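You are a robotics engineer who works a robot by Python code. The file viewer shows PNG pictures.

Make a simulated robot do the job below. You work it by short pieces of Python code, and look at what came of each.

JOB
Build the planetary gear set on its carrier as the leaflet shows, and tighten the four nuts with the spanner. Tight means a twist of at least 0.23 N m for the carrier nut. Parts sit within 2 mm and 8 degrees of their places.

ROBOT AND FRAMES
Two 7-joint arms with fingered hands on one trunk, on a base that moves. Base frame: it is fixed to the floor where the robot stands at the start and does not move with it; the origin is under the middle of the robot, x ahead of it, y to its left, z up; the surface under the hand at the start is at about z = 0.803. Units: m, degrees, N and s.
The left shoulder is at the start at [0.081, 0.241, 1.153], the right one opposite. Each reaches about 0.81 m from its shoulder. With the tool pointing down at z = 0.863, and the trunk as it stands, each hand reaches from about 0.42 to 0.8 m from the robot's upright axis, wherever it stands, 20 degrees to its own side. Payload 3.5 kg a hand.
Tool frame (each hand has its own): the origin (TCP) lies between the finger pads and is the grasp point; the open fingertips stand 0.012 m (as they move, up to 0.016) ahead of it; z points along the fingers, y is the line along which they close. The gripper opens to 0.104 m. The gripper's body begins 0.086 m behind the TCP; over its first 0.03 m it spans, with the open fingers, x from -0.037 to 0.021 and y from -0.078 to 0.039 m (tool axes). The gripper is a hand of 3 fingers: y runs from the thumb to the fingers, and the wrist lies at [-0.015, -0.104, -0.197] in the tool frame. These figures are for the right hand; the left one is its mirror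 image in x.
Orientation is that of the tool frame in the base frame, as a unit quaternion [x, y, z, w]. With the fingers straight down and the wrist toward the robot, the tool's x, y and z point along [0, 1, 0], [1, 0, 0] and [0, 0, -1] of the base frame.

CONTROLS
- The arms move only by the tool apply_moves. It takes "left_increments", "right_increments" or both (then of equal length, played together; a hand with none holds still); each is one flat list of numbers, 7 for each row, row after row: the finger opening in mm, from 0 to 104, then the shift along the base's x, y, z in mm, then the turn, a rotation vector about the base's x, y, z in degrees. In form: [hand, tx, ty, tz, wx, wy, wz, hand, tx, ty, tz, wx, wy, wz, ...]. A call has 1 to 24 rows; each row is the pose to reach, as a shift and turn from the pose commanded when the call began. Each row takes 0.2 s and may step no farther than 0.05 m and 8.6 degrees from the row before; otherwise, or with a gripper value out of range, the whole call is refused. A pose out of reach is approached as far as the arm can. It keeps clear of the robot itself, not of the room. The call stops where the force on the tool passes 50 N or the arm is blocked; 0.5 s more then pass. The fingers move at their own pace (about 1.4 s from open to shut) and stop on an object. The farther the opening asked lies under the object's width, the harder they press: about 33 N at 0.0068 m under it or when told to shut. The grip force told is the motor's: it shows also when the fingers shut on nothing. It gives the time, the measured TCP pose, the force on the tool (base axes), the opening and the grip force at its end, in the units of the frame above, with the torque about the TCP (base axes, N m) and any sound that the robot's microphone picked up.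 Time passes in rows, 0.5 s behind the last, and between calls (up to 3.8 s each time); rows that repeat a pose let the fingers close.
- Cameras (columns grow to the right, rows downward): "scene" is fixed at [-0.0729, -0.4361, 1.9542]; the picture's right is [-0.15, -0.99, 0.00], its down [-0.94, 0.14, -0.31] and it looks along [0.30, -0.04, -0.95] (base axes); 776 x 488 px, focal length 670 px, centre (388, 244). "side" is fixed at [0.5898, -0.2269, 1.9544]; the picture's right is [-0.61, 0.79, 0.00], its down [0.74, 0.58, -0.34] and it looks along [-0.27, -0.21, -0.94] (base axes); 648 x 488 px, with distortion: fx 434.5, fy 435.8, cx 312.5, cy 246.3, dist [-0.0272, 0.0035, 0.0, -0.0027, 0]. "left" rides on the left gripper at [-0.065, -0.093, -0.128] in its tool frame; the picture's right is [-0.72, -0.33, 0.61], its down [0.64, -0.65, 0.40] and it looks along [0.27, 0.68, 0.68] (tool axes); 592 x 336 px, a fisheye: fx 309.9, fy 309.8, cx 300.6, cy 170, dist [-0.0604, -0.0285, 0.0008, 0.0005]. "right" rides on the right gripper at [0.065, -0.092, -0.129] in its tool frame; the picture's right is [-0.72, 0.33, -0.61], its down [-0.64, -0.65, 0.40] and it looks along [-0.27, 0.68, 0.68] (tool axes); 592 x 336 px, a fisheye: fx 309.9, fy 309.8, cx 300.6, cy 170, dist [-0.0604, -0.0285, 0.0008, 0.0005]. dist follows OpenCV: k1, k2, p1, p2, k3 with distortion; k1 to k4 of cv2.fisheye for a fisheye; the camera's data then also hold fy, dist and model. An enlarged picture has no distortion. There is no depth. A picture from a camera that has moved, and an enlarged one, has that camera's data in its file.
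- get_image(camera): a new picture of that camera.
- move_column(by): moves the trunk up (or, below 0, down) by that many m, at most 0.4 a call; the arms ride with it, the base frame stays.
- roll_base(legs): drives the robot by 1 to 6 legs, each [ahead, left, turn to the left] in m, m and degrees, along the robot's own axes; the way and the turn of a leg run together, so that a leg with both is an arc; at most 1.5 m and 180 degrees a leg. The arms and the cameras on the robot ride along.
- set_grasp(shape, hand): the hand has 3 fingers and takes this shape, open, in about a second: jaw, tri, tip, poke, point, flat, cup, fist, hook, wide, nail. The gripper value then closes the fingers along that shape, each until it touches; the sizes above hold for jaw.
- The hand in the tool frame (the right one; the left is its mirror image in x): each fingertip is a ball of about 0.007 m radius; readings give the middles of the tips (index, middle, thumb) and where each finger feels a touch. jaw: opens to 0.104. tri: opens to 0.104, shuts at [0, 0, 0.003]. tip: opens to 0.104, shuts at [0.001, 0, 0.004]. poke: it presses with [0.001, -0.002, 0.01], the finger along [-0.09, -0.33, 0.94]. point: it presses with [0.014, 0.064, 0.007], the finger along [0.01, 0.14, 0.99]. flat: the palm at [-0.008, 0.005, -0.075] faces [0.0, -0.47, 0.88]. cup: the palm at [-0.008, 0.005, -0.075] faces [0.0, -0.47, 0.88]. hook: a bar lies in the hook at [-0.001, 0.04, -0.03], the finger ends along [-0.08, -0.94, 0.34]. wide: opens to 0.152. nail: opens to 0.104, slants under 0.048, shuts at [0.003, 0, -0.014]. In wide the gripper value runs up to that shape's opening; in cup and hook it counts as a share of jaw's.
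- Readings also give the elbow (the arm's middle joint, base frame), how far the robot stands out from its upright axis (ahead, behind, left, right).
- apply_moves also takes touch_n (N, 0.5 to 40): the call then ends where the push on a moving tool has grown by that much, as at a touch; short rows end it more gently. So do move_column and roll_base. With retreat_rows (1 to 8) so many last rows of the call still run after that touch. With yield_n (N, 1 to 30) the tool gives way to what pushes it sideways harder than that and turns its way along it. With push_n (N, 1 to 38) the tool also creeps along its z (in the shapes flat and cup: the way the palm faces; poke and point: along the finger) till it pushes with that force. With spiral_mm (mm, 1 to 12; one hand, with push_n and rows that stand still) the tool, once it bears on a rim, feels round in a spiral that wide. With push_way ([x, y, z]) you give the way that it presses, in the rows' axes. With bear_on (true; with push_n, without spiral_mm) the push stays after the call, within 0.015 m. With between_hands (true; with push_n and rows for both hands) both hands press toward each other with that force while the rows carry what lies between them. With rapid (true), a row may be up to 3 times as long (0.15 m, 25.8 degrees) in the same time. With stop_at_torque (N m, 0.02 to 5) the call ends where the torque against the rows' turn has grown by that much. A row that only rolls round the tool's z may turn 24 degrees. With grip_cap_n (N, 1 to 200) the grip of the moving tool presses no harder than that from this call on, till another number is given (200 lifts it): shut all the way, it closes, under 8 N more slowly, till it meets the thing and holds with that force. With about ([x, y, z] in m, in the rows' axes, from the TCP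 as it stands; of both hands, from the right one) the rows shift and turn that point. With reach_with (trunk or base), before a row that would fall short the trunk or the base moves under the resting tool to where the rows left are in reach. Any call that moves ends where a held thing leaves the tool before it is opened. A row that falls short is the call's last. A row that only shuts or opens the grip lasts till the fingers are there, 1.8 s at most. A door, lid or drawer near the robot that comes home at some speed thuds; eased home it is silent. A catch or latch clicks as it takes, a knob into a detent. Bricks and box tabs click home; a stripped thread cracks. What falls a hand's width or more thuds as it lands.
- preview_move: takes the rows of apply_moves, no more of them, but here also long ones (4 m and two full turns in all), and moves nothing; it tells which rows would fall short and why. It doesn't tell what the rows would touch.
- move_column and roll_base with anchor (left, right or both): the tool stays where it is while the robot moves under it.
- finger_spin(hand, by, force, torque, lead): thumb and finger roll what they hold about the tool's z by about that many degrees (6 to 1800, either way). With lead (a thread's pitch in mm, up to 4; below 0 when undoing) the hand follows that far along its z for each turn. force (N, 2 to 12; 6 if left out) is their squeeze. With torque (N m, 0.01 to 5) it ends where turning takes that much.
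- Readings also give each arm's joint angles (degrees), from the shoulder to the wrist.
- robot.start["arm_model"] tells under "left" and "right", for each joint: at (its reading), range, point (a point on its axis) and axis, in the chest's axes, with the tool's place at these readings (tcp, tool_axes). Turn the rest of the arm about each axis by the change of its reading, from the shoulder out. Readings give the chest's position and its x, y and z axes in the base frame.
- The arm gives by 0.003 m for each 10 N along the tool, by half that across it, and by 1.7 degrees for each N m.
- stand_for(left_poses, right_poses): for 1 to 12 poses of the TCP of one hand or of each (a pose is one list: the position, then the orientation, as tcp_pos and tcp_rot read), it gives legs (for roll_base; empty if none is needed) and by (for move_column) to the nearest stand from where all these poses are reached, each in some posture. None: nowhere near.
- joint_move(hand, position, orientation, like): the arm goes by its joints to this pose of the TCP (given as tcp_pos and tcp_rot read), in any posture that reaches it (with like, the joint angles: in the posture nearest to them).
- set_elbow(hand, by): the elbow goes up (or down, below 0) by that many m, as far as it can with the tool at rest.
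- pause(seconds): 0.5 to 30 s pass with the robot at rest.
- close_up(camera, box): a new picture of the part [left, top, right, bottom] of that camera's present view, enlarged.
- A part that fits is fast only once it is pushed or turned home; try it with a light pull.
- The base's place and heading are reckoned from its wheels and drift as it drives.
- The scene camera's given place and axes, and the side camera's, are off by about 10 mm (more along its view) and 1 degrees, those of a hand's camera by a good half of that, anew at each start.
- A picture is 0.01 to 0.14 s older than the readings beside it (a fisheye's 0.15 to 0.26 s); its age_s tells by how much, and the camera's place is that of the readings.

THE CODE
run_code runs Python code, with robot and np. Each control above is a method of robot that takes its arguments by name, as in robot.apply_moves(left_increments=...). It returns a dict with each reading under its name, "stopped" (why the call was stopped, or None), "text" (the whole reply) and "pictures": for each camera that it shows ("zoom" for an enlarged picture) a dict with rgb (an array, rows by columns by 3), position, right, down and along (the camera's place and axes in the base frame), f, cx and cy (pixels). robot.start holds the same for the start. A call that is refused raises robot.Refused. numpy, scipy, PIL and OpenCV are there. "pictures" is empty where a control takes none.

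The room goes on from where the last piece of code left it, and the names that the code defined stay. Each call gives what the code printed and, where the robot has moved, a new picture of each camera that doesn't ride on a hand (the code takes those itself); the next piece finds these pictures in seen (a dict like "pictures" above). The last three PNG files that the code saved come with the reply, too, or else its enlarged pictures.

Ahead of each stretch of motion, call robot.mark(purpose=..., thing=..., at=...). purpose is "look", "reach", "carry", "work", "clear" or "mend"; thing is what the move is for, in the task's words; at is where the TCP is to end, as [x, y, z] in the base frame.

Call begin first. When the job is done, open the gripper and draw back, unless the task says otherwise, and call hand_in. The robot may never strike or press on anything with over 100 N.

Request:
begin()

```text
The code runs in /workdir/runs/start0.
clock: 0.0
left_tcp_pos: [0.4698, -0.0575, 1.2418]
left_tcp_rot: [0.708, 0.706, -0.001, 0.0]
left_wrist_force: [-0.3, 0.1, 0.2]
left_ft_torque: [-0.02, -0.02, 0.0]
left_opening: 0.1035
left_finger_force: 0.0
left_shape: jaw
left_fingertips: [[-0.0057, 0.0572, 0.0033], [0.0113, 0.0591, 0.004], [-0.0001, -0.0587, 0.002]]
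left_joint angles: [124.4, -3.9, -60.7, 76.3, 68.9, -115.2, 72.2]
left_elbow: [0.3447, 0.1959, 1.2905]
right_tcp_pos: [0.3765, -0.4419, 1.0863]
right_tcp_rot: [0.706, 0.708, -0.001, 0.0]
right_wrist_force: [0.6, 0.2, -0.2]
right_ft_torque: [-0.03, 0.0, 0.02]
right_opening: 0.1036
right_finger_force: 0.0
right_shape: jaw
right_fingertips: [[0.0055, 0.0578, 0.0028], [-0.0113, 0.0593, 0.004], [0.0, -0.0587, 0.0024]]
right_joint angles: [2.5, 73.2, 50.5, 125.6, 83.0, -100.9, 22.4]
right_elbow: [0.09, -0.5388, 1.0845]
trunk travel left (down, up): [-0.25, 0.504]
robot x, y, heading: [0.0008, -0.0029, -0.2]
stands out: [0.546, 0.24, 0.3, 0.603]
chest position: [0.061, 0.0008, 1.1569]
chest axes: [[0.9853, 0.0, -0.1709], [0.0, 1.0, 0.0], [0.1709, 0.0, 0.9853]]
at 0 s; pictures: scene, side
```

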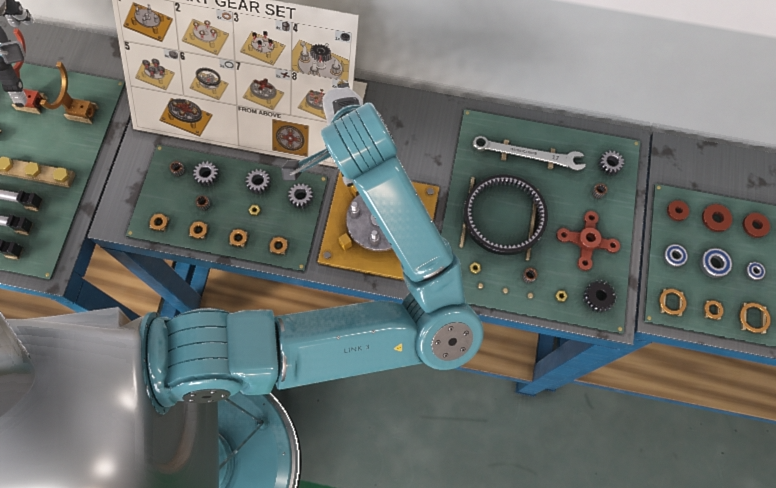

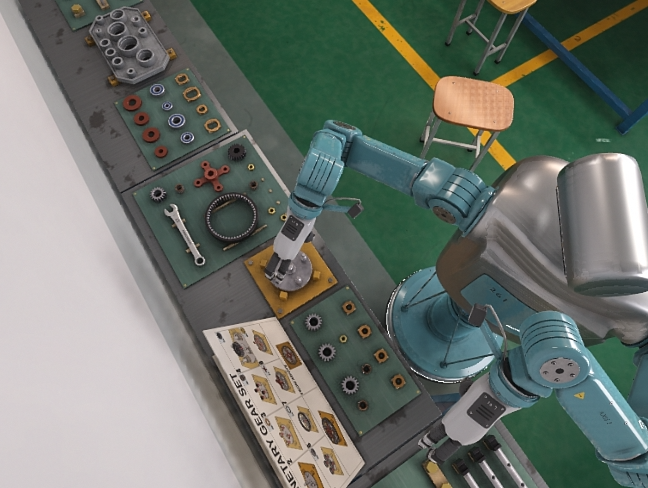

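```python
from PIL import Image
import cv2, json
print(robot.start.keys())
print(json.dumps(robot.start['arm_model'],default=str))
def sv(p,name,scale=1):
    im=Image.fromarray(p['rgb'] if isinstance(p,dict) else p)
    if scale!=1: im=im.resize((int(im.width*scale),int(im.height*scale)),Image.LANCZOS)
    im.save(name)
r=robot.close_up(camera='scene',box=[105,0,365,165]); print(r['text']); print(r['pictures'].keys())
z=r['pictures']['zoom']; print({k:v for k,v in z.items() if k!='rgb'}, z['rgb'].shape)
sv(z,'a.png')
r=robot.close_up(camera='side',box=[195,310,375,488]); sv(r['pictures']['zoom'],'b.png')
```

```text
dict_keys(['stopped', 'text', 'clock', 'left_tcp_pos', 'left_tcp_rot', 'left_wrist_force', 'left_ft_torque', 'left_opening', 'left_finger_force', 'left_shape', 'left_fingertips', 'left_joint angles', 'left_elbow', 'right_tcp_pos', 'right_tcp_rot', 'right_wrist_force', 'right_ft_torque', 'right_opening', 'right_finger_force', 'right_shape', 'right_fingertips', 'right_joint angles', 'right_elbow', 'trunk travel left (down, up)', 'robot x, y, heading', 'stands out', 'chest position', 'chest axes', 'pictures', 'arm_model'])
{"left": {"at": [124.37, -3.93, -60.74, 76.27, 68.91, -115.17, 72.19], "range": [[-66.0, 170.0], [-23.0, 147.0], [-147.0, 147.0], [2.0, 144.0], [-164.0, 164.0], [-115.0, 115.0], [-172.0, 172.0]], "point": [[0.02, 0.1735, 0.0], [0.02, 0.2405, 0.0], [0.0945, 0.2343, 0.051], [0.259, 0.1948, 0.1805], [0.2735, 0.1221, 0.2376], [0.2506, -0.0411, 0.3309], [0.2908, -0.0411, 0.2933]], "axis": [[0.0, -1.0, 0.0], [-0.5646, 0.0, 0.8254], [-0.8234, 0.0686, -0.5632], [0.4648, -0.4877, -0.739], [0.1206, 0.8617, -0.4928], [-0.6512, -0.306, -0.6945], [-0.7294, -0.0002, 0.684]], "slides": [false, false, false, false, false, false, false], "tcp": [0.3873, -0.0561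, 0.1544], "tool_axes": [[-0.0002, 1.0, 0.0001], [0.9853, 0.0002, 0.1709], [0.1709, 0.0001, -0.9853]]}, "right": {"at": [2.5, 73.2, 50.48, 125.59, 83.0, -100.86, 22.41], "range": [[-66.0, 170.0], [-23.0, 147.0], [-147.0, 147.0], [2.0, 144.0], [-164.0, 164.0], [-115.0, 115.0], [-172.0, 172.0]], "point": [[0.02, -0.1735, 0.0], [0.02, -0.2405, 0.0], [0.0211, -0.3271, -0.0261], [0.0411, -0.5357, -0.0651], [0.0946, -0.5283, 0.0114], [0.1861, -0.4571, 0.161], [0.2262, -0.4572, 0.1234]], "axis": [[0.0, -1.0, 0.0], [-0.9991, 0.0, -0.0436], [0.0126, -0.9573, -0.2888], [-0.7972, -0.1839, 0.575], [0.4835, 0.3757, 0.7906], [0.2616, -0.9239, 0.2791], [0.7293, -0.0003, -0.6842]], "slides": [false, false, false, false, false, false, false], "tcp": [0.3227, -0.4422, -0.0155], "tool_axes": [[-0.0008, 1.0, -0.0013], [0.9853, 0.001, 0.1706], [0.1706, -0.0011, -0.9853]]}}
2.96 times; it has an f, cx and cy of its own
dict_keys(['zoom'])
{'position': array([-0.0729, -0.4361,  1.9542]), 'right': array([-0.1469, -0.9891,  0.    ]), 'down': array([-0.9419,  0.1399, -0.3052]), 'along': array([ 0.3019, -0.0448, -0.9523]), 'f': 1982.7, 'cx': 840.5, 'cy': 721.6, 'age_s': 0.077} (488, 776, 3)
at 0 s; pictures: a.png, b.png
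```

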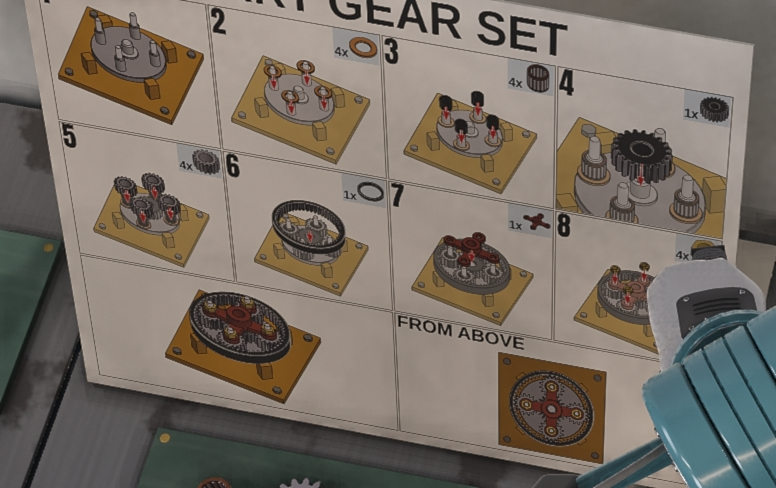

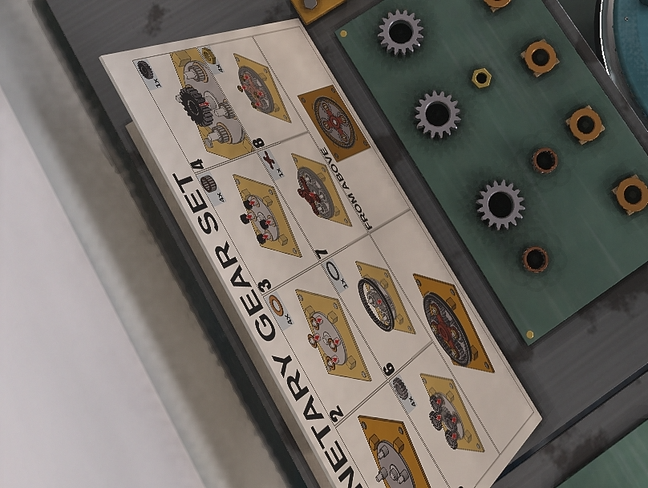

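```python
def cu(cam,box,name=None):
    z=robot.close_up(camera=cam,box=box)['pictures']['zoom']
    if name: sv(z,name)
    return z
cu('scene',[115,-0,245,82],'a.png')
cu('scene',[230,10,360,92],'b.png')
cu('scene',[120,45,250,135],'c.png')
```

```text
at 0 s; pictures: a.png, b.png, c.png
```

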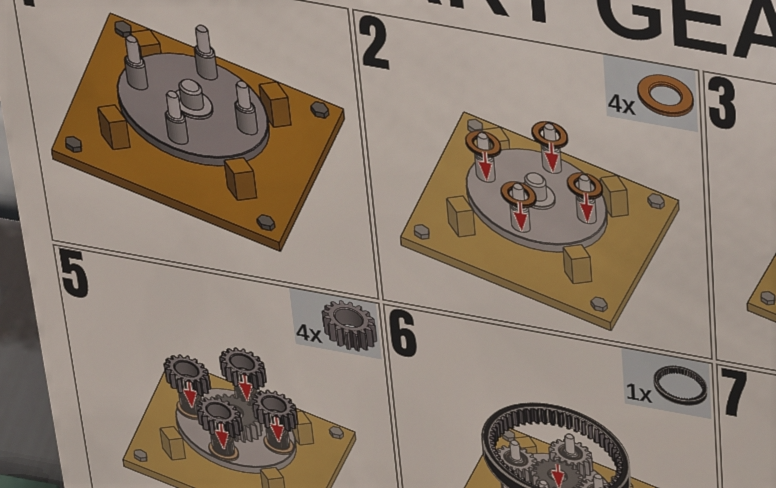

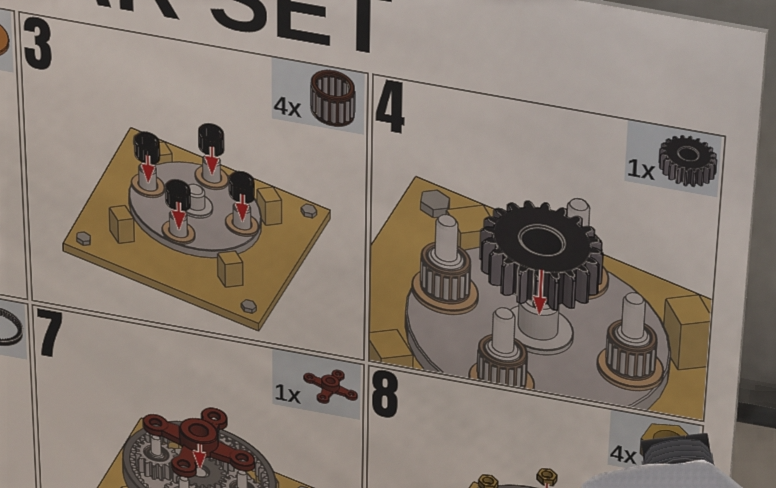

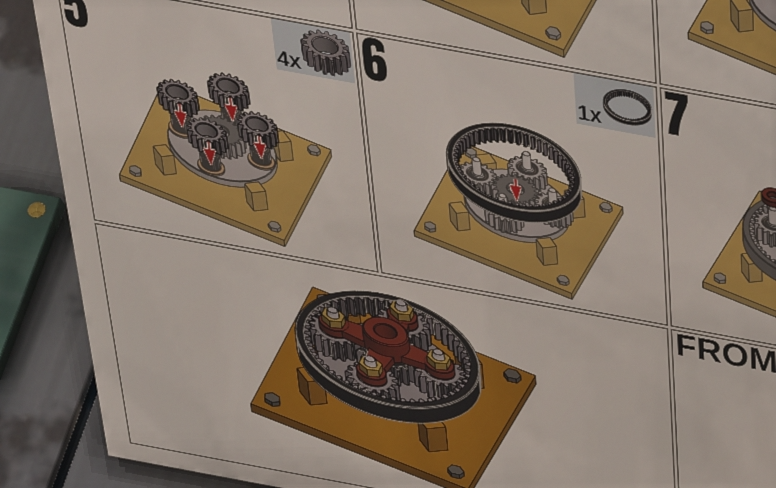

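```python
cu('scene',[230,70,360,160],'a.png')
cu('scene',[125,135,335,275],'b.png')
cu('scene',[440,105,650,335],'c.png')
```

```text
at 0 s; pictures: a.png, b.png, c.png
```

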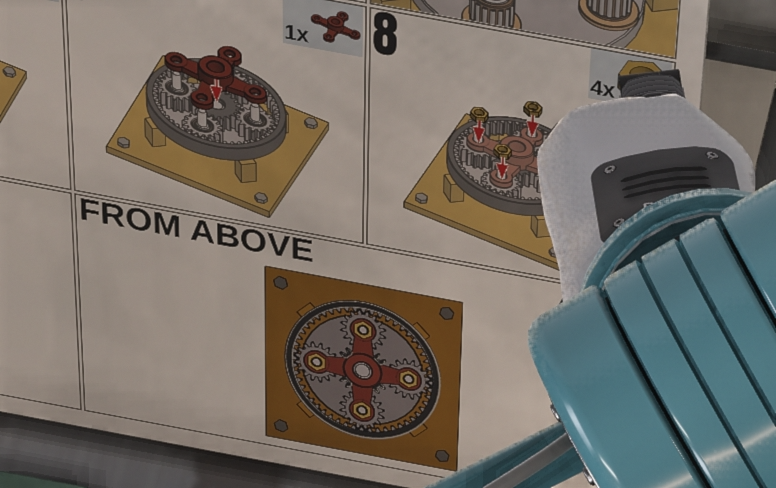

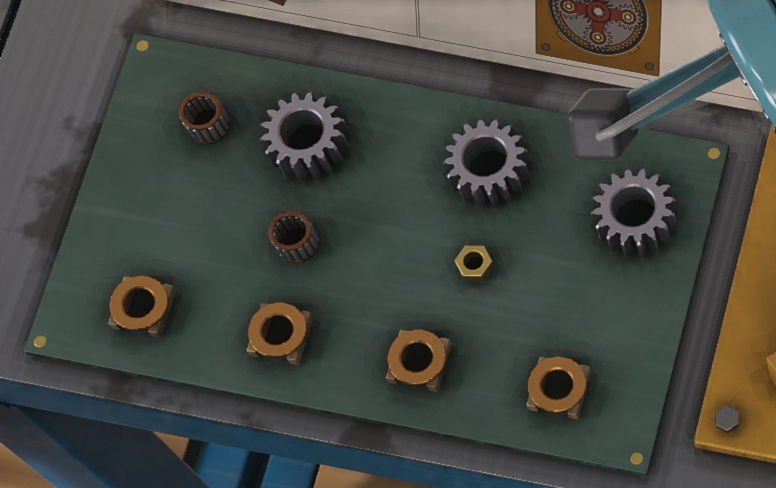

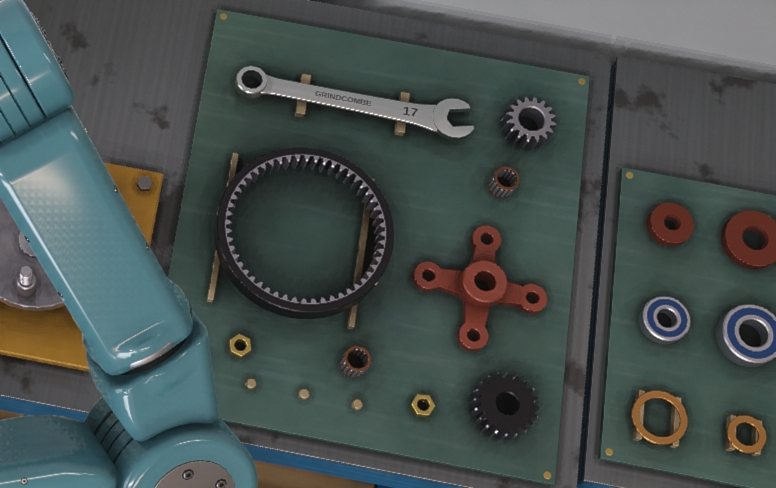

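```python
cu('side',[125,125,305,290],'a.png')
cu('side',[235,215,345,325],'b.png')
cu('side',[285,280,425,440],'c.png')
```

```text
at 0 s; pictures: a.png, b.png, c.png
```

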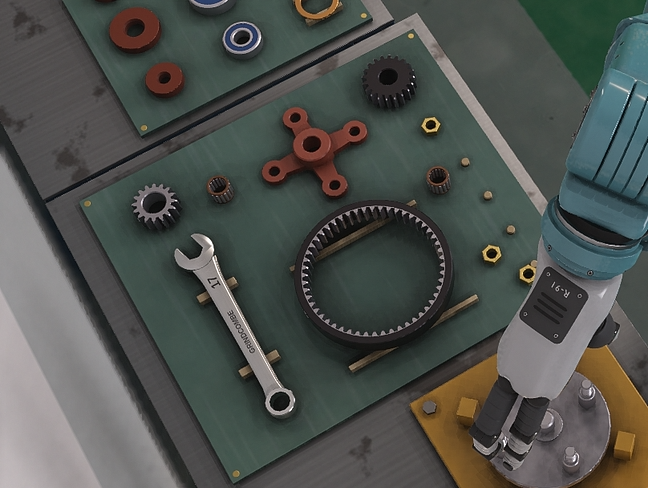

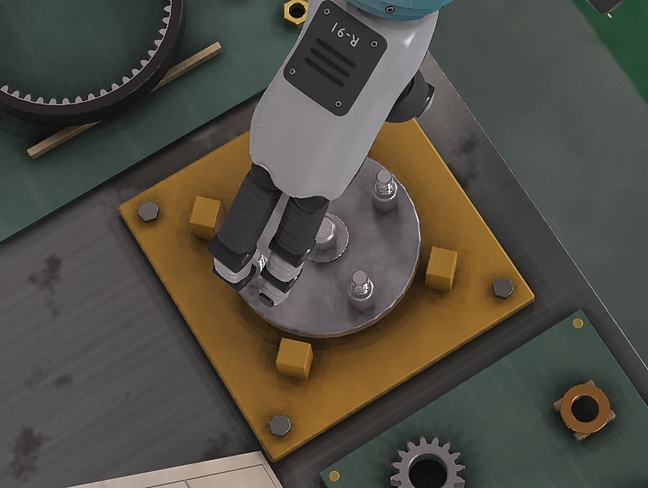

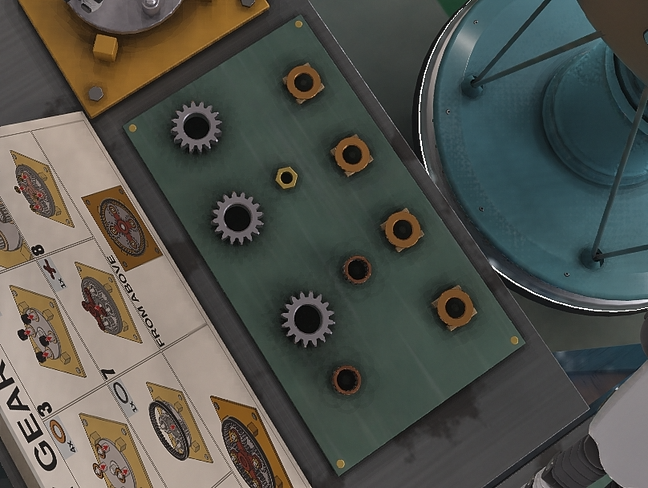

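```python
r=robot.get_image(camera='right'); print(r['text']); pr=r['pictures']['right']; sv(pr,'a.png',2)
print({k:v for k,v in pr.items() if k!='rgb'})
r=robot.get_image(camera='left'); pl=r['pictures']['left']; sv(pl,'b.png',2)
print({k:v for k,v in pl.items() if k!='rgb'})
cu('scene',[310,165,450,290],'c.png')
print({k:v for k,v in robot.start['pictures']['side'].items() if k!='rgb'})
print({k:v for k,v in robot.start['pictures']['scene'].items() if k!='rgb'})
```

```text
taken
{'position': array([ 0.2841, -0.3786,  1.2145]), 'right': array([ 0.3272, -0.7183,  0.6139]), 'down': array([-0.6521, -0.6419, -0.4035]), 'along': array([ 0.6839, -0.2683, -0.6785]), 'f': 309.9, 'cx': 300.6, 'cy': 170.0, 'fy': 309.8, 'dist': array([-0.0604, -0.0285,  0.0008,  0.0005]), 'model': 'fisheye', 'age_s': 0.161}
{'position': array([ 0.3775, -0.1221,  1.3702]), 'right': array([-0.3269, -0.7192, -0.6132]), 'down': array([-0.6528,  0.6409, -0.4037]), 'along': array([ 0.6833,  0.2683, -0.679 ]), 'f': 309.9, 'cx': 300.6, 'cy': 170.0, 'fy': 309.8, 'dist': array([-0.0604, -0.0285,  0.0008,  0.0005]), 'model': 'fisheye', 'age_s': 0.243}
{'position': array([ 0.5898, -0.2269,  1.9544]), 'right': array([-0.6123,  0.7906,  0.    ]), 'down': array([ 0.7427,  0.5752, -0.3428]), 'along': array([-0.271 , -0.2099, -0.9394]), 'f': 434.5, 'cx': 312.5, 'cy': 246.3, 'fy': 435.8, 'dist': array([-0.0272,  0.0035,  0.    , -0.0027,  0.    ]), 'model': 'radial', 'age_s': 0.09}
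{'position': array([-0.0729, -0.4361,  1.9542]), 'right': array([-0.1469, -0.9891,  0.    ]), 'down': array([-0.9419,  0.1399, -0.3052]), 'along': array([ 0.3019, -0.0448, -0.9523]), 'f': 670.4, 'cx': 388.0, 'cy': 244.0, 'age_s': 0.077}
at 0 s; pictures: a.png, b.png, c.png
```

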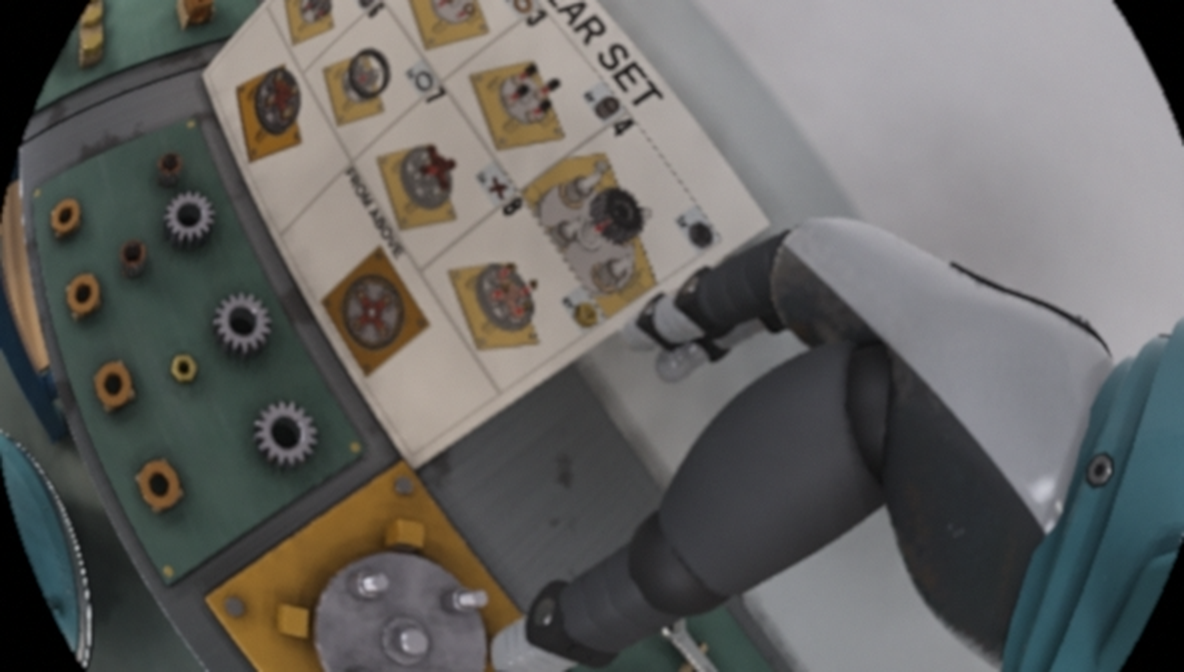

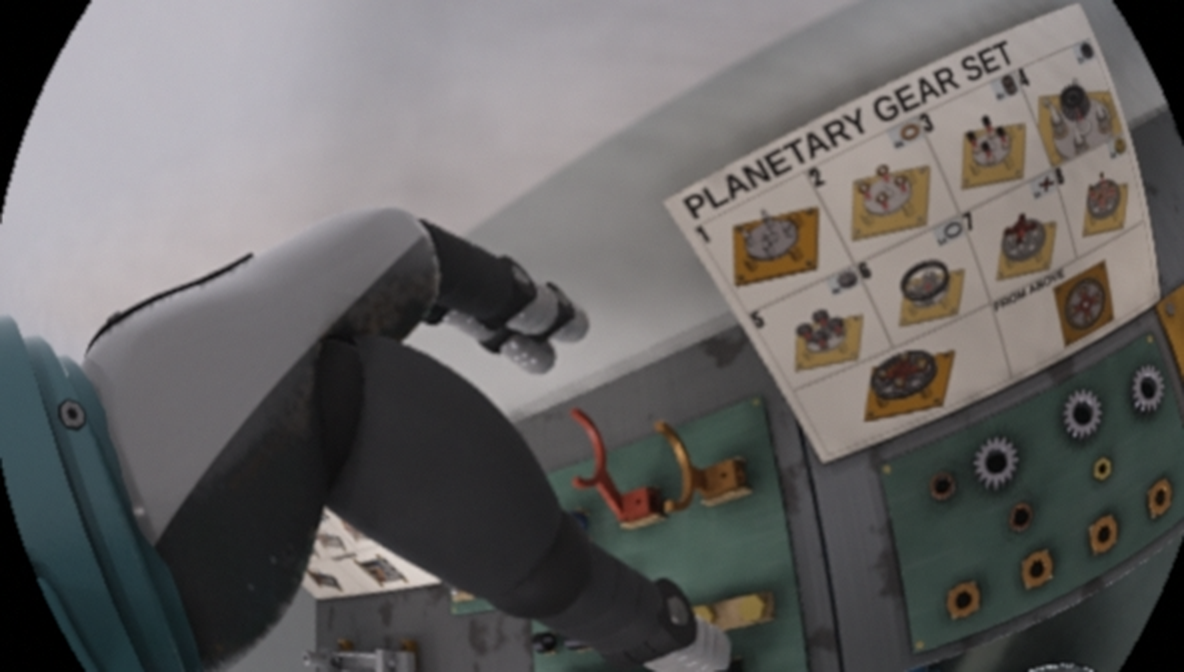

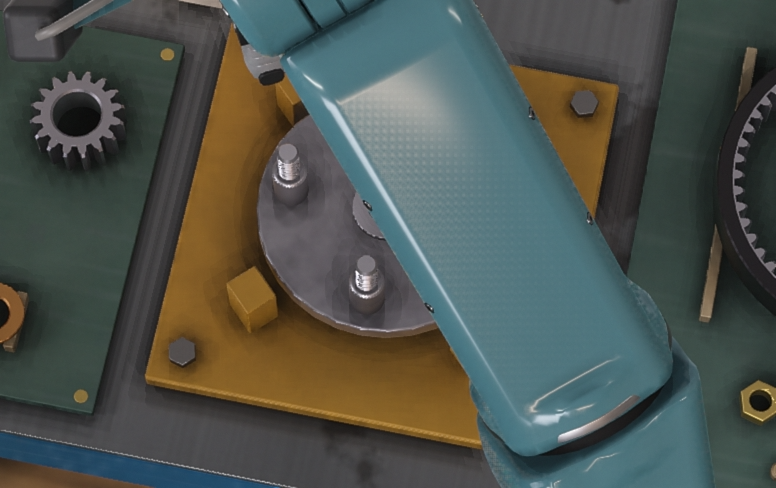

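```python
from scipy.spatial.transform import Rotation as Rot
from scipy.optimize import least_squares
def Rc(p): return np.array([p['right'],p['down'],p['along']]).T
def pix2cam(p,uv):
    uv=np.array(uv,float).reshape(-1,2)
    fx=p['f']; fy=p.get('fy',fx)
    K=np.array([[fx,0,p['cx']],[0,fy,p['cy']],[0,0,1.]])
    m=p.get('model')
    if m=='fisheye':
        n=cv2.fisheye.undistortPoints(uv.reshape(-1,1,2),K,np.array(p['dist'],float)).reshape(-1,2)
    elif m=='radial':
        n=cv2.undistortPoints(uv.reshape(-1,1,2),K,np.array(p['dist'],float)).reshape(-1,2)
    else:
        n=np.c_[(uv[:,0]-p['cx'])/fx,(uv[:,1]-p['cy'])/fy]
    d=np.c_[n,np.ones(len(n))]
    return d/np.linalg.norm(d,axis=1)[:,None]
def ray(p,uv):
    return np.array(p['position']),(Rc(p)@pix2cam(p,uv)[0])
def onz(p,uv,z):
    o,d=ray(p,uv); return o+d*(z-o[2])/d[2]
def tri(*obs):
    A=np.zeros((3,3));b=np.zeros(3)
    rs=[ray(p,uv) for p,uv in obs]
    for o,d in rs:
        M=np.eye(3)-np.outer(d,d);A+=M;b+=M@o
    X=np.linalg.solve(A,b)
    return X,[np.linalg.norm(np.cross(X-o,d)) for o,d in rs]
def proj(p,X):
    X=np.array(X,float).reshape(-1,3)
    c=(X-p['position'])@Rc(p)
    fx=p['f']; fy=p.get('fy',fx); m=p.get('model')
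    K=np.array([[fx,0,p['cx']],[0,fy,p['cy']],[0,0,1.]])
    if m=='fisheye':
        return cv2.fisheye.projectPoints(c.reshape(-1,1,3),np.zeros(3),np.zeros(3),K,np.array(p['dist'],float))[0].reshape(-1,2)
    if m=='radial':
        return cv2.projectPoints(c.reshape(-1,1,3),np.zeros(3),np.zeros(3),K,np.array(p['dist'],float))[0].reshape(-1,2)
    return np.c_[c[:,0]/c[:,2]*fx+p['cx'],c[:,1]/c[:,2]*fy+p['cy']]
np.set_printoptions(precision=4,suppress=True,linewidth=160)
S0=robot.start['pictures']['scene']; D0=robot.start['pictures']['side']
zA=cu('scene',[125,135,335,275]); zB=cu('side',[285,280,425,440]); zC=cu('scene',[440,105,650,335]); zD=cu('side',[125,125,305,290])
for n,a,b in [('dotL_farleft',(142,46),(341,464)),('dotL_farright',(713,153),(133,128)),('dotL_nearleft',(40,342),(514,340)),('dotL_nearright',(636,458),(298,24)),('w1',(139,303),(454,307)),('w2',(277,329),(402,229)),('w3',(416,356),(352,154)),('w4',(556,384),(303,82)),('pl1',(302,130),(307,318)),('pl2',(485,156),(237,217)),('pl3',(633,205),(196,125)),('b1',(201,110),(346,380)),('b2',(290,230),(357,269)),('nut',(473,260),(287,177))]:
    print(n,*tri((zA,a),(zB,b)))
for n,a,b in [('dotR_farleft',(223,16),(236,473)),('dotR_farright',(582,82),(87,203)),('dotR_nearright',(547,475),(411,35)),('pl4',(531,119),(155,202)),('b3',(505,178),(218,186)),('b4',(356,358),(437,177)),('sun',(507,403),(388,76)),('spider',(485,280),(312,143)),('nut',(240,344),(491,253)),('nut',(423,404),(430,124)),('spring',(252,79),(280,402))]:
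    print(n,*tri((zC,a),(zD,b)))
```

```text
dotL_farleft [ 0.5663 -0.0836  0.7627] [np.float64(0.004832872445771506), np.float64(0.004832881238038623)]
dotL_farright [ 0.4536 -0.3941  0.7672] [np.float64(0.006158868054916424), np.float64(0.006158773850700704)]
dotL_nearleft [ 0.3961 -0.0238  0.7681] [np.float64(0.0050054513682728586), np.float64(0.005005430750399783)]
dotL_nearright [ 0.285  -0.3334  0.7701] [np.float64(0.005838836972605436), np.float64(0.005838718159638279)]
w1 [ 0.4065 -0.0805  0.7783] [np.float64(0.005243051485313386), np.float64(0.005243022877520178)]
w2 [ 0.3805 -0.1528  0.78  ] [np.float64(0.005250574557885683), np.float64(0.005250540158473499)]
w3 [ 0.3544 -0.2249  0.7809] [np.float64(0.0053228604981126896), np.float64(0.00532280859107583)]
w4 [ 0.3284 -0.297   0.7804] [np.float64(0.005826223975979079), np.float64(0.005826127922439165)]
pl1 [ 0.4914 -0.1747  0.7851] [np.float64(0.005472891520102675), np.float64(0.0054728609125139)]
pl2 [ 0.461  -0.2721  0.7865] [np.float64(0.005574455974119146), np.float64(0.00557440577070148)]
pl3 [ 0.4199 -0.3487  0.7893] [np.float64(0.005810866366414597), np.float64(0.0058107832889686024)]
b1 [ 0.5115 -0.1203  0.7843] [np.float64(0.004937490550756393), np.float64(0.004937488025502956)]
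b2 [ 0.433  -0.1648  0.787 ] [np.float64(0.005175730305393064), np.float64(0.0051757070916822875)]
nut [ 0.4055 -0.2587  0.7775] [np.float64(0.0052113794021768755), np.float64(0.00521134076300291)]
dotR_farleft [ 0.5564 -0.6965  0.7656] [np.float64(0.008918211597250935), np.float64(0.008918072060526817)]
dotR_farright [ 0.4414 -1.0134  0.7664] [np.float64(0.010488033165746466), np.float64(0.010487968944689247)]
dotR_nearright [ 0.0868 -0.8835  0.7725] [np.float64(0.006904308568904739), np.float64(0.006904053936589718)]
pl4 [ 0.4018 -0.9462  0.7895] [np.float64(0.00909248803642509), np.float64(0.009092377977695567)]
b3 [ 0.3496 -0.9093  0.7887] [np.float64(0.008848617490233975), np.float64(0.008848470359061326)]
b4 [ 0.206  -0.742   0.7895] [np.float64(0.00702699435915722), np.float64(0.007026748712485866)]
sun [ 0.1483 -0.858   0.793 ] [np.float64(0.006939067440069024), np.float64(0.006938827273355341)]
spider [ 0.2566 -0.8652  0.7954] [np.float64(0.007411624307247299), np.float64(0.007411427624570301)]
nut [ 0.2348 -0.6482  0.78  ] [np.float64(0.006694821961046774), np.float64(0.006694589216128443)]
nut [ 0.1603 -0.792   0.7805] [np.float64(0.007074508388627529), np.float64(0.007074252053349587)]
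spring [ 0.4802 -0.7064  0.7817] [np.float64(0.0077721095960069835), np.float64(0.007771957202943515)]
at 0 s; pictures: 017_zoom.png, 018_zoom.png, 019_zoom.png
```

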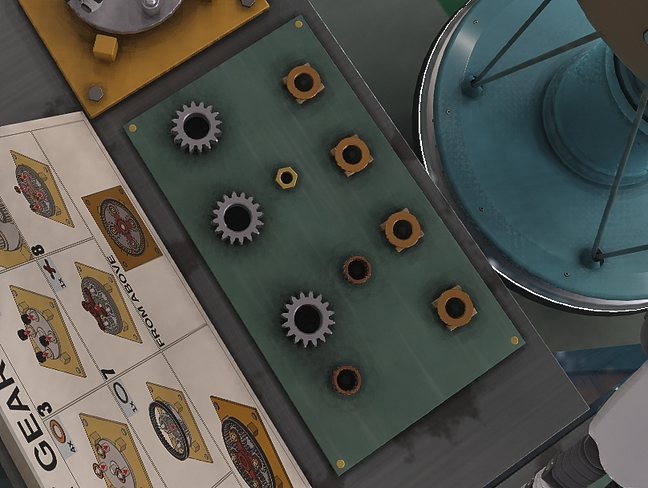

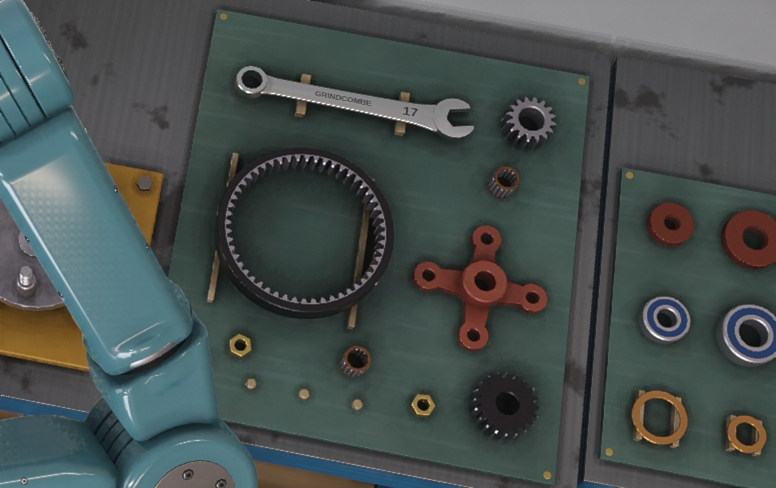

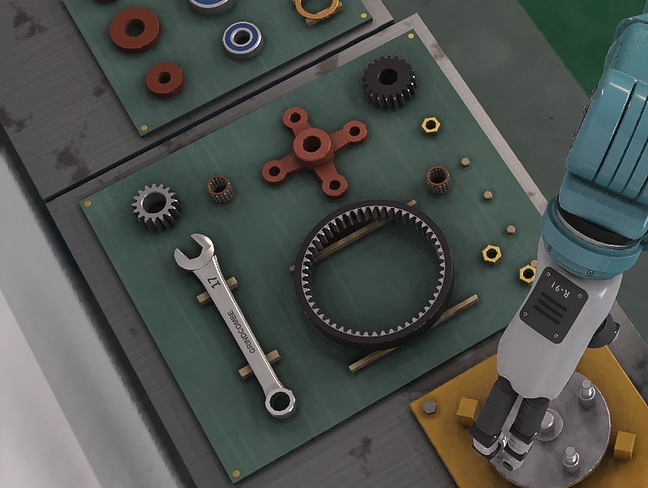

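```python
SZ={'scene':(776,488),'side':(648,488),'left':(592,336),'right':(592,336)}
def zat(cam,uv,mag=6,name=None):
    W,H=SZ[cam]; w=W/mag/2;h=H/mag/2
    u=min(max(uv[0],w),W-w); v=min(max(uv[1],h),H-h)
    return cu(cam,[u-w,v-h,u+w,v+h],name)
z=zat('scene',(195,212),6,'a.png'); print({k:v for k,v in z.items() if k!='rgb'})
z=zat('right',(85,190),5,'b.png'); print({k:v for k,v in z.items() if k!='rgb'})
z=zat('right',(195,300),4,'c.png'); print({k:v for k,v in z.items() if k!='rgb'})
```

```text
{'position': array([-0.0729, -0.4361,  1.9542]), 'right': array([-0.1469, -0.9891,  0.    ]), 'down': array([-0.9419,  0.1399, -0.3052]), 'along': array([ 0.3019, -0.0448, -0.9523]), 'f': 4019.0, 'cx': 1545.1, 'cy': 435.8, 'age_s': 0.077}
{'position': array([ 0.2841, -0.3786,  1.2145]), 'right': array([ 0.3272, -0.7183,  0.6139]), 'down': array([-0.6521, -0.6419, -0.4035]), 'along': array([ 0.6839, -0.2683, -0.6785]), 'f': 643.0, 'cx': 955.1, 'cy': 225.6, 'age_s': 0.161}
{'position': array([ 0.2841, -0.3786,  1.2145]), 'right': array([ 0.3272, -0.7183,  0.6139]), 'down': array([-0.6521, -0.6419, -0.4035]), 'along': array([ 0.6839, -0.2683, -0.6785]), 'f': 837.1, 'cx': 680.0, 'cy': -133.1, 'age_s': 0.161}
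at 0 s; pictures: a.png, b.png, c.png
```

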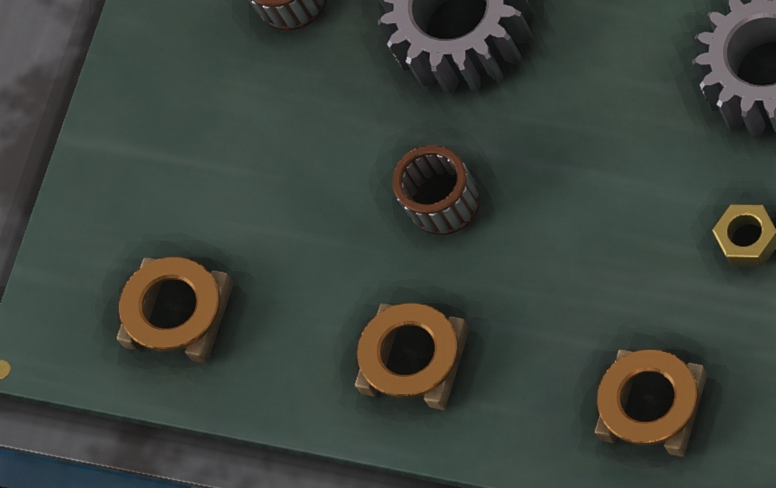

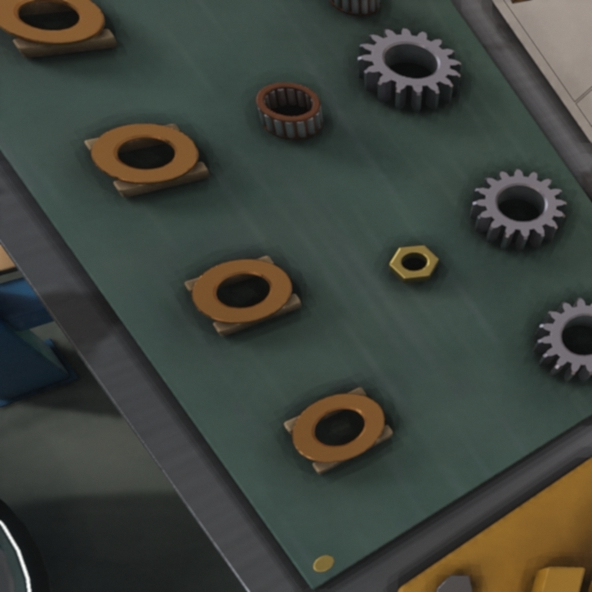

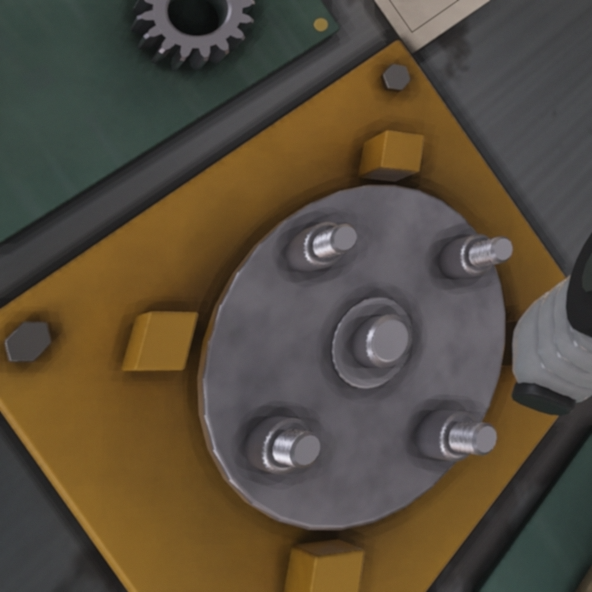

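```python
from scipy import ndimage as ndi
def base_pic(cam):
    return robot.get_image(camera=cam)['pictures'][cam]
def blob(z,uv,tol=22,rad=40):
    im=cv2.GaussianBlur(cv2.cvtColor(z['rgb'],cv2.COLOR_RGB2LAB).astype(np.float32),(0,0),0.8)
    u,v=int(round(uv[0])),int(round(uv[1]))
    c=im[v-1:v+2,u-1:u+2].reshape(-1,3).mean(0)
    d=np.linalg.norm(im-c,axis=2)<tol
    lab,n=ndi.label(d); m=ndi.binary_fill_holes(lab==lab[v,u])
    ys,xs=np.nonzero(m)
    return np.array([xs.mean(),ys.mean()]),m.sum()
def golddot(z,uv,rad=60):
    lab=cv2.GaussianBlur(cv2.cvtColor(z['rgb'],cv2.COLOR_RGB2LAB).astype(np.float32),(0,0),0.7)
    b=lab[...,2]-128
    H,W=b.shape; yy,xx=np.mgrid[:H,:W]
    win=(xx-uv[0])**2+(yy-uv[1])**2<rad**2
    bg=np.median(b[win]); 
    m=win&(b>bg+14)
    l,n=ndi.label(m)
    best=None
    for i in range(1,n+1):
        ys,xs=np.nonzero(l==i)
        if len(xs)<15: continue
        c=np.array([xs.mean(),ys.mean()]); dd=np.linalg.norm(c-uv)
        if len(xs)>2500: continue
        if best is None or dd<best[0]: best=(dd,i,c,len(xs))
    if best is None: return None
    mm=ndi.binary_dilation(l==best[1],iterations=3)
    pk=np.percentile(b[l==best[1]],70)
    w=np.clip((b-bg)/(pk-bg),0.15,0.85)-0.15; w=w*mm
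    return np.array([(w*xx).sum()/w.sum(),(w*yy).sum()/w.sum()]),best[3]
def z2base(z,p,uv):
    # pixel in zoom -> pixel in base pic
    o,d=ray(z,uv); return proj(p,np.array(p['position'])+d)[0]
def base2z(p,z,uv):
    o,d=ray(p,uv); return proj(z,np.array(z['position'])+d)[0]
P0={'scene':S0,'side':D0,'right':pr,'left':pl}
guess={'scene':{'Lfl':z2base(zA,S0,(142,46)),'Lfr':z2base(zA,S0,(713,153)),'Lnl':z2base(zA,S0,(40,342)),'Lnr':z2base(zA,S0,(636,458)),
 'Rfl':z2base(zC,S0,(223,16)),'Rfr':z2base(zC,S0,(582,82)),'Rnr':z2base(zC,S0,(547,475)),'Nfl':z2base(zC,S0,(629,175)),'Nnl':z2base(zC,S0,(609,452)),'Mfr':(119,82),'Mnr':(47,275)},
 'side':{'Lfl':z2base(zB,D0,(341,464)),'Lfr':z2base(zB,D0,(133,128)),'Lnl':z2base(zB,D0,(514,340)),'Lnr':z2base(zB,D0,(298,24)),
 'Rfl':z2base(zD,D0,(236,473)),'Rfr':z2base(zD,D0,(87,203)),'Rnr':z2base(zD,D0,(411,35)),'Nfl':z2base(zD,D0,(144,128)),'Nnl':z2base(zD,D0,(363,16))},
 'right':{'Lfl':(96,62),'Lfr':(177.5,223.5),'Lnl':(19,96.5),'Lnr':(84,286)},
 'left':{'Lfl':(443,234.5),'Lfr':(575,170),'Lnl':(460,322.5),'Mfr':(378,202)}}
OBS=[]  # dict(cam,stand,tcp,name,d (cam-frame unit dir),w)
def pose_of(r,h): return np.array(r[h+'_tcp_pos']),np.array(r[h+'_tcp_rot'])
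def addobs(cam,z,name,uv,stand,sig=1.0):
    OBS.append(dict(cam=cam,stand=stand,pos=np.array(z['position']),R=Rc(z),name=name,d=pix2cam(z,uv)[0],sig=sig))
tiles=[]
for cam,g in guess.items():
    for n,uv in g.items():
        z=zat(cam,uv,6)
        u=base2z(P0[cam],z,uv)
        res=golddot(z,u,45)
        print(cam,n,u,res,z['f'])
        if res is None: continue
        addobs(cam,z,n,res[0],0)
        im=cv2.copyMakeBorder(z['rgb'],40,40,40,40,cv2.BORDER_CONSTANT)
        c=np.round(res[0]).astype(int)
        t=im[c[1]:c[1]+80,c[0]:c[0]+80].copy(); cv2.drawMarker(t,(40,40),(255,0,0),cv2.MARKER_CROSS,8); tiles.append(t)
while len(tiles)%8: tiles.append(np.zeros((80,80,3),np.uint8))
sv(np.vstack([np.hstack(tiles[i:i+8]) for i in range(0,len(tiles),8)]),'a.png',1.5)
```

```text
scene Lfl [388.1002 244.0297] (array([388.4812, 242.5447]), 302) 4023.3
scene Lfr [387.8167 243.9746] (array([388.9803, 243.7455]), 317) 4023.3
scene Lnl [388.0268 244.0664] (array([387.5939, 242.5835]), 346) 4020.2
scene Lnr [387.9292 244.115 ] (array([388.6723, 244.1836]), 359) 4019.0
scene Rfl [387.71   244.3362] (array([389.3374, 244.7814]), 268) 4020.2
scene Rfr [387.7964 244.3344] (array([387.996 , 241.7631]), 279) 4023.3
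scene Rnr [387.7838 244.1872] (array([389.2306, 244.4503]), 388) 4023.3
scene Nfl [387.4684 244.0865] (array([389.6488, 244.048 ]), 309) 4019.0
scene Nnl [387.6118 243.9025] (array([388.5556, 243.1966]), 380) 4020.2
scene Mfr [388.1476 244.2359] (array([394.7535, 253.7716]), 249) 4019.0
scene Mnr [281.9781 244.0947] (array([283.9721, 241.554 ]), 367) 4019.0
side Lfl [322.135  242.0993] (array([320.5987, 240.7285]), 219) 2552.2
side Lfr [323.5947 242.9942] (array([322.5036, 242.4782]), 169) 2601.1
side Lnl [321.7641 242.0977] (array([322.1384, 242.018 ]), 188) 2557.5
side Lnr [323.0751 243.0814] (array([323.7564, 242.7358]), 160) 2599.1
side Rfl [324.6097 243.0137] (array([324.6242, 243.7442]), 153) 2597.1
side Rfr [324.8573 244.637 ] (array([325.0916, 244.8345]), 121) 2582.7
side Rnr [324.5739 244.4118] (array([323.8997, 245.5496]), 107) 2595.3
side Nfl [325.05   244.6175] (array([324.551 , 243.5233]), 121) 2586.7
side Nnl [324.6898 244.7935] (array([325.5757, 243.6136]), 103) 2592.6
right Lfl [386.694 345.063] (array([383.1069, 344.1076]), 102) 678.0
right Lfr [329.7604 278.5663] (array([330.3152, 279.5602]), 399) 1409.3
right Lnl [149.6051 516.971 ] (array([144.5019, 515.5929]), 71) 301.7
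right Lnr [404.5975 236.5066] (array([404.838 , 235.2635]), 196) 547.6
left Lfl [253.8875 274.1827] (array([256.0146, 275.0766]), 224) 1268.6
left Lfr [413.9389 295.8165] (array([410.5499, 293.8905]), 145) 601.8
left Lnl [244.0262 315.3758] (array([242.2059, 313.9763]), 202) 914.2
left Mfr [276.8071 285.8867] (array([278.3416, 281.6511]), 177) 1664.3
at 0 s; pictures: a.png
```

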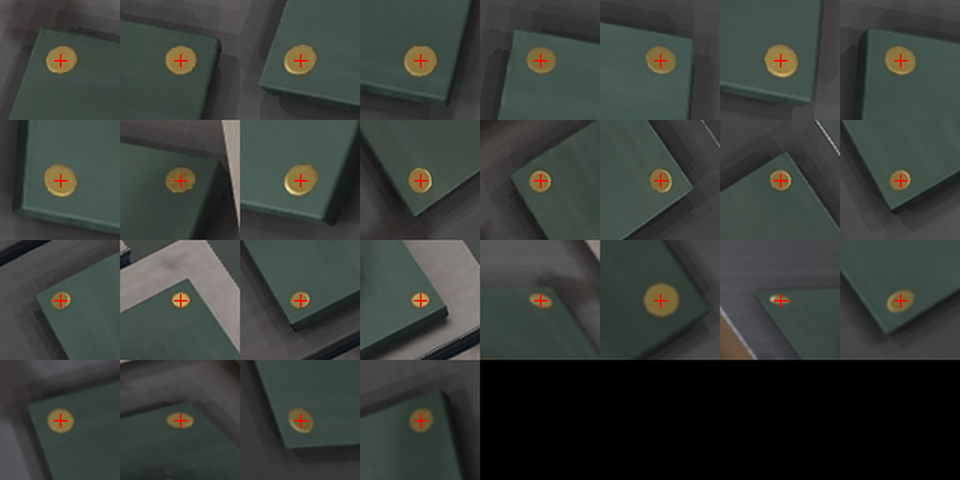

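```python
CAL={c:np.zeros(6) for c in ['scene','side','left','right']}  # cam-frame translation, cam-frame rotvec
STAND={}   # stand id -> (x,y,yaw) correction of the readings into the working frame
def campose(cam,pos,R,stand=None,cal=None,stands=None):
    cal=CAL if cal is None else cal; stands=STAND if stands is None else stands
    c=cal[cam]
    p=pos+R@c[:3]; Rr=R@Rot.from_rotvec(c[3:]).as_matrix()
    if cam in('left','right') and stand in stands:
        s=stands[stand]; Z=Rot.from_rotvec([0,0,s[2]]).as_matrix()
        p=Z@p+np.array([s[0],s[1],0]); Rr=Z@Rr
    return p,Rr
CUR=[0]
def cor(z,cam,stand=None):
    p,R=campose(cam,np.array(z['position']),Rc(z),CUR[0] if stand is None else stand)
    q=dict(z); q['position']=p; q['right'],q['down'],q['along']=R.T; q['cam']=cam
    return q
PT={}
def BA(same_z=(),free_stands=(),verbose=True,extra=None):
    names=sorted({o['name'] for o in OBS})
    cams=list(CAL)
    for n in names:
        if n not in PT:
            o=[o for o in OBS if o['name']==n][0]
            p,R=campose(o['cam'],o['pos'],o['R'],o['stand']); d=R@o['d']; PT[n]=p+d*(0.8-p[2])/d[2]
    x0=np.concatenate([CAL[c] for c in cams]+[STAND.get(s,np.zeros(3)) for s in free_stands]+[PT[n] for n in names])
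    def unpack(x):
        cal={c:x[6*i:6*i+6] for i,c in enumerate(cams)}; k=24
        st=dict(STAND)
        for s in free_stands: st[s]=x[k:k+3]; k+=3
        pts={n:x[k+3*i:k+3*i+3] for i,n in enumerate(names)}
        return cal,st,pts
    def f(x,det=False):
        cal,st,pts=unpack(x); res=[];dd=[]
        for o in OBS:
            p,R=campose(o['cam'],o['pos'],o['R'],o['stand'],cal,st)
            v=R.T@(pts[o['name']]-p); e=np.cross(v,o['d'])
            s=(0.00015 if o['cam'] in('scene','side') else 0.0004)*o['sig']
            res+=list(e/s); dd.append(np.linalg.norm(e))
        for c in cams:
            st_,sr=(0.012,np.radians(1)) if c in('scene','side') else (0.004,np.radians(.5))
            res+=list(cal[c][:3]/st_)+list(cal[c][3:]/sr)
        for g in same_z:
            g=[n for n in g if n in pts]
            if len(g)>1:
                zz=np.array([pts[n][2] for n in g]); res+=list((zz-zz.mean())/0.0001)
        for n in names: res.append((pts[n][2]-0.81)/0.1)
        if extra: res+=list(extra(cal,st,pts))
        return dd if det else np.array(res)
    s=least_squares(f,x0,x_scale=0.001,loss='soft_l1',f_scale=2.0)
    cal,st,pts=unpack(s.x); CAL.update(cal); STAND.update(st); PT.update(pts)
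    dd=f(s.x,True)
    if verbose:
        for c in cams: print(c,CAL[c][:3]*1000,np.degrees(CAL[c][3:]),'rms mm',1000*np.sqrt(np.mean([d*d for d,o in zip(dd,OBS) if o['cam']==c] or [0])))
        print(STAND); print('bad',[(o['cam'],o['name'],round(d*1000,2)) for d,o in zip(dd,OBS) if d>0.0006])
    return s
DOTS=['Lfl','Lfr','Lnl','Lnr','Rfl','Rfr','Rnr','Rnl','Nfl','Nnl','Mfr','Mnr']
s=BA(same_z=[DOTS])
for n in PT: print(n,PT[n])
for a,b in [('Lfl','Lfr'),('Lnl','Lnr'),('Lfl','Lnl'),('Lfr','Lnr'),('Rfl','Rfr'),('Rfr','Rnr')]:
    d=PT[a]-PT[b]; print(a,b,np.linalg.norm(d),np.degrees(np.arctan2(d[1],d[0])))
```

```text
scene [-1.1992  5.0105 -5.5916] [ 1.1424  0.6038 -0.176 ] rms mm 0.04420519154103865
side [-10.4685   0.3786   0.79  ] [ 0.4266  0.297  -0.1353] rms mm 0.051816819534956274
left [ 2.1199 -0.6623  0.4721] [ 0.0262  0.2714 -0.0841] rms mm 0.09047693625285881
right [-1.0554 -1.9842 -1.4571] [ 0.466  -0.3821  0.2441] rms mm 0.10384552431442427
{}
bad []
Lfl [ 0.5641 -0.1022  0.8037]
Lfr [ 0.4556 -0.4036  0.8038]
Lnl [ 0.3988 -0.0427  0.8037]
Lnr [ 0.2904 -0.3442  0.8037]
Mfr [ 0.7169 -0.031   0.8037]
Mnr [0.3404 0.1045 0.8037]
Nfl [ 0.3482 -1.0262  0.8037]
Nnl [ 0.108  -0.9399  0.8037]
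Rfl [ 0.5563 -0.6983  0.8037]
Rfr [ 0.4445 -1.0089  0.8037]
Rnr [ 0.0963 -0.8838  0.8037]
Lfl Lfr 0.320368701250162 70.19208241945685
Lnl Lnr 0.3203700241590308 70.220465302835
Lfl Lnl 0.1756607596336548 -19.78424537042573
Lfr Lnr 0.17550205717927414 -19.7838044541356
Rfl Rfr 0.33012213689478503 70.21406862438397
Rfr Rnr 0.3699401294599832 -19.760195136845077
at 0 s; pictures: none, as the robot has not moved
```

```python
cA,cB,cC,cD=cor(zA,'scene'),cor(zB,'side'),cor(zC,'scene'),cor(zD,'side')
PART={}
for n,a,b in [('w1',(139,303),(454,307)),('w2',(277,329),(402,229)),('w3',(416,356),(352,154)),('w4',(556,384),(303,82)),('pl1',(302,130),(307,318)),('pl2',(485,156),(237,217)),('pl3',(633,205),(196,125)),('b1',(201,110),(346,380)),('b2',(290,230),(357,269)),('n1',(473,260),(287,177))]:
    X,e=tri((cA,a),(cB,b)); PART[n]=X; print(n,X,round(e[0]*1e3,2))
for n,a,b in [('pl4',(531,119),(155,202)),('b3',(505,178),(218,186)),('b4',(356,358),(437,177)),('sun',(507,403),(388,76)),('spider',(485,280),(312,143)),('n2',(240,344),(491,253)),('n4',(423,404),(430,124)),('sp_ring',(252,79),(280,402))]:
    X,e=tri((cC,a),(cD,b)); PART[n]=X; print(n,X,round(e[0]*1e3,2))
PART['n3']=onz(cD,(527,273),0.811); print(PART['n3'])
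def look(cam,X,mag=6,name=None,base=None):
    p=cor(base if base is not None else (P0[cam] if cam in('scene','side') else base_pic(cam)),cam)
    uv=proj(p,X)[0]
    z=zat(cam,uv,mag,name)
    q=cor(z,cam); q['raw']=z
    return q
def ortho(p,C,half=0.05,res=0.0002,yaw=0):
    # top view at height C[2]; picture up = +x (turned by yaw), right = -y
    n=int(2*half/res); a=(np.arange(n)-(n-1)/2)*res
    c,s=np.cos(np.radians(yaw)),np.sin(np.radians(yaw))
    ex=np.array([c,s,0]); ey=np.array([-s,c,0])
    G=np.array(C)[None,None]+(-a)[:,None,None]*ex+(-a)[None,:,None]*ey
    uv=proj(p,G.reshape(-1,3)).reshape(n,n,2).astype(np.float32)
    return cv2.remap(p['rgb'],uv[...,0],uv[...,1],cv2.INTER_CUBIC)
fx=onz(cor(D0,'side'),(290,272),0.83); print(fx)
f1=look('side',fx,6,'a.png'); f2=look('scene',fx+[0,0.03,0],6,'b.png'); f3=look('right',fx,4,'c.png')
```

```text
w1 [ 0.4091 -0.0976  0.8127] 0.31
w2 [ 0.3838 -0.168   0.814 ] 0.15
w3 [ 0.3583 -0.2382  0.8146] 0.04
w4 [ 0.3331 -0.3085  0.8138] 0.34
pl1 [ 0.4919 -0.1894  0.8215] 0.32
pl2 [ 0.4625 -0.2841  0.8223] 0.06
pl3 [ 0.4225 -0.3588  0.8241] 0.06
b1 [ 0.5113 -0.1366  0.8212] 0.02
b2 [ 0.435  -0.1796  0.8218] 0.11
n1 [ 0.4083 -0.2712  0.8125] 0.25
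pl4 [ 0.4054 -0.9437  0.8243] 0.16
b3 [ 0.3542 -0.9078  0.8227] 0.29
b4 [ 0.2132 -0.7441  0.8219] 0.32
sun [ 0.1566 -0.858   0.8251] 0.12
spider [ 0.2629 -0.8649  0.8282] 0.2
n2 [ 0.2416 -0.6521  0.813 ] 0.17
n4 [ 0.1684 -0.7932  0.8132] 0.32
sp_ring [ 0.4818 -0.708   0.8184] 0.41
[ 0.236  -0.6117  0.811 ]
[ 0.3565 -0.4898  0.83  ]
at 0 s; pictures: a.png, b.png, c.png
```

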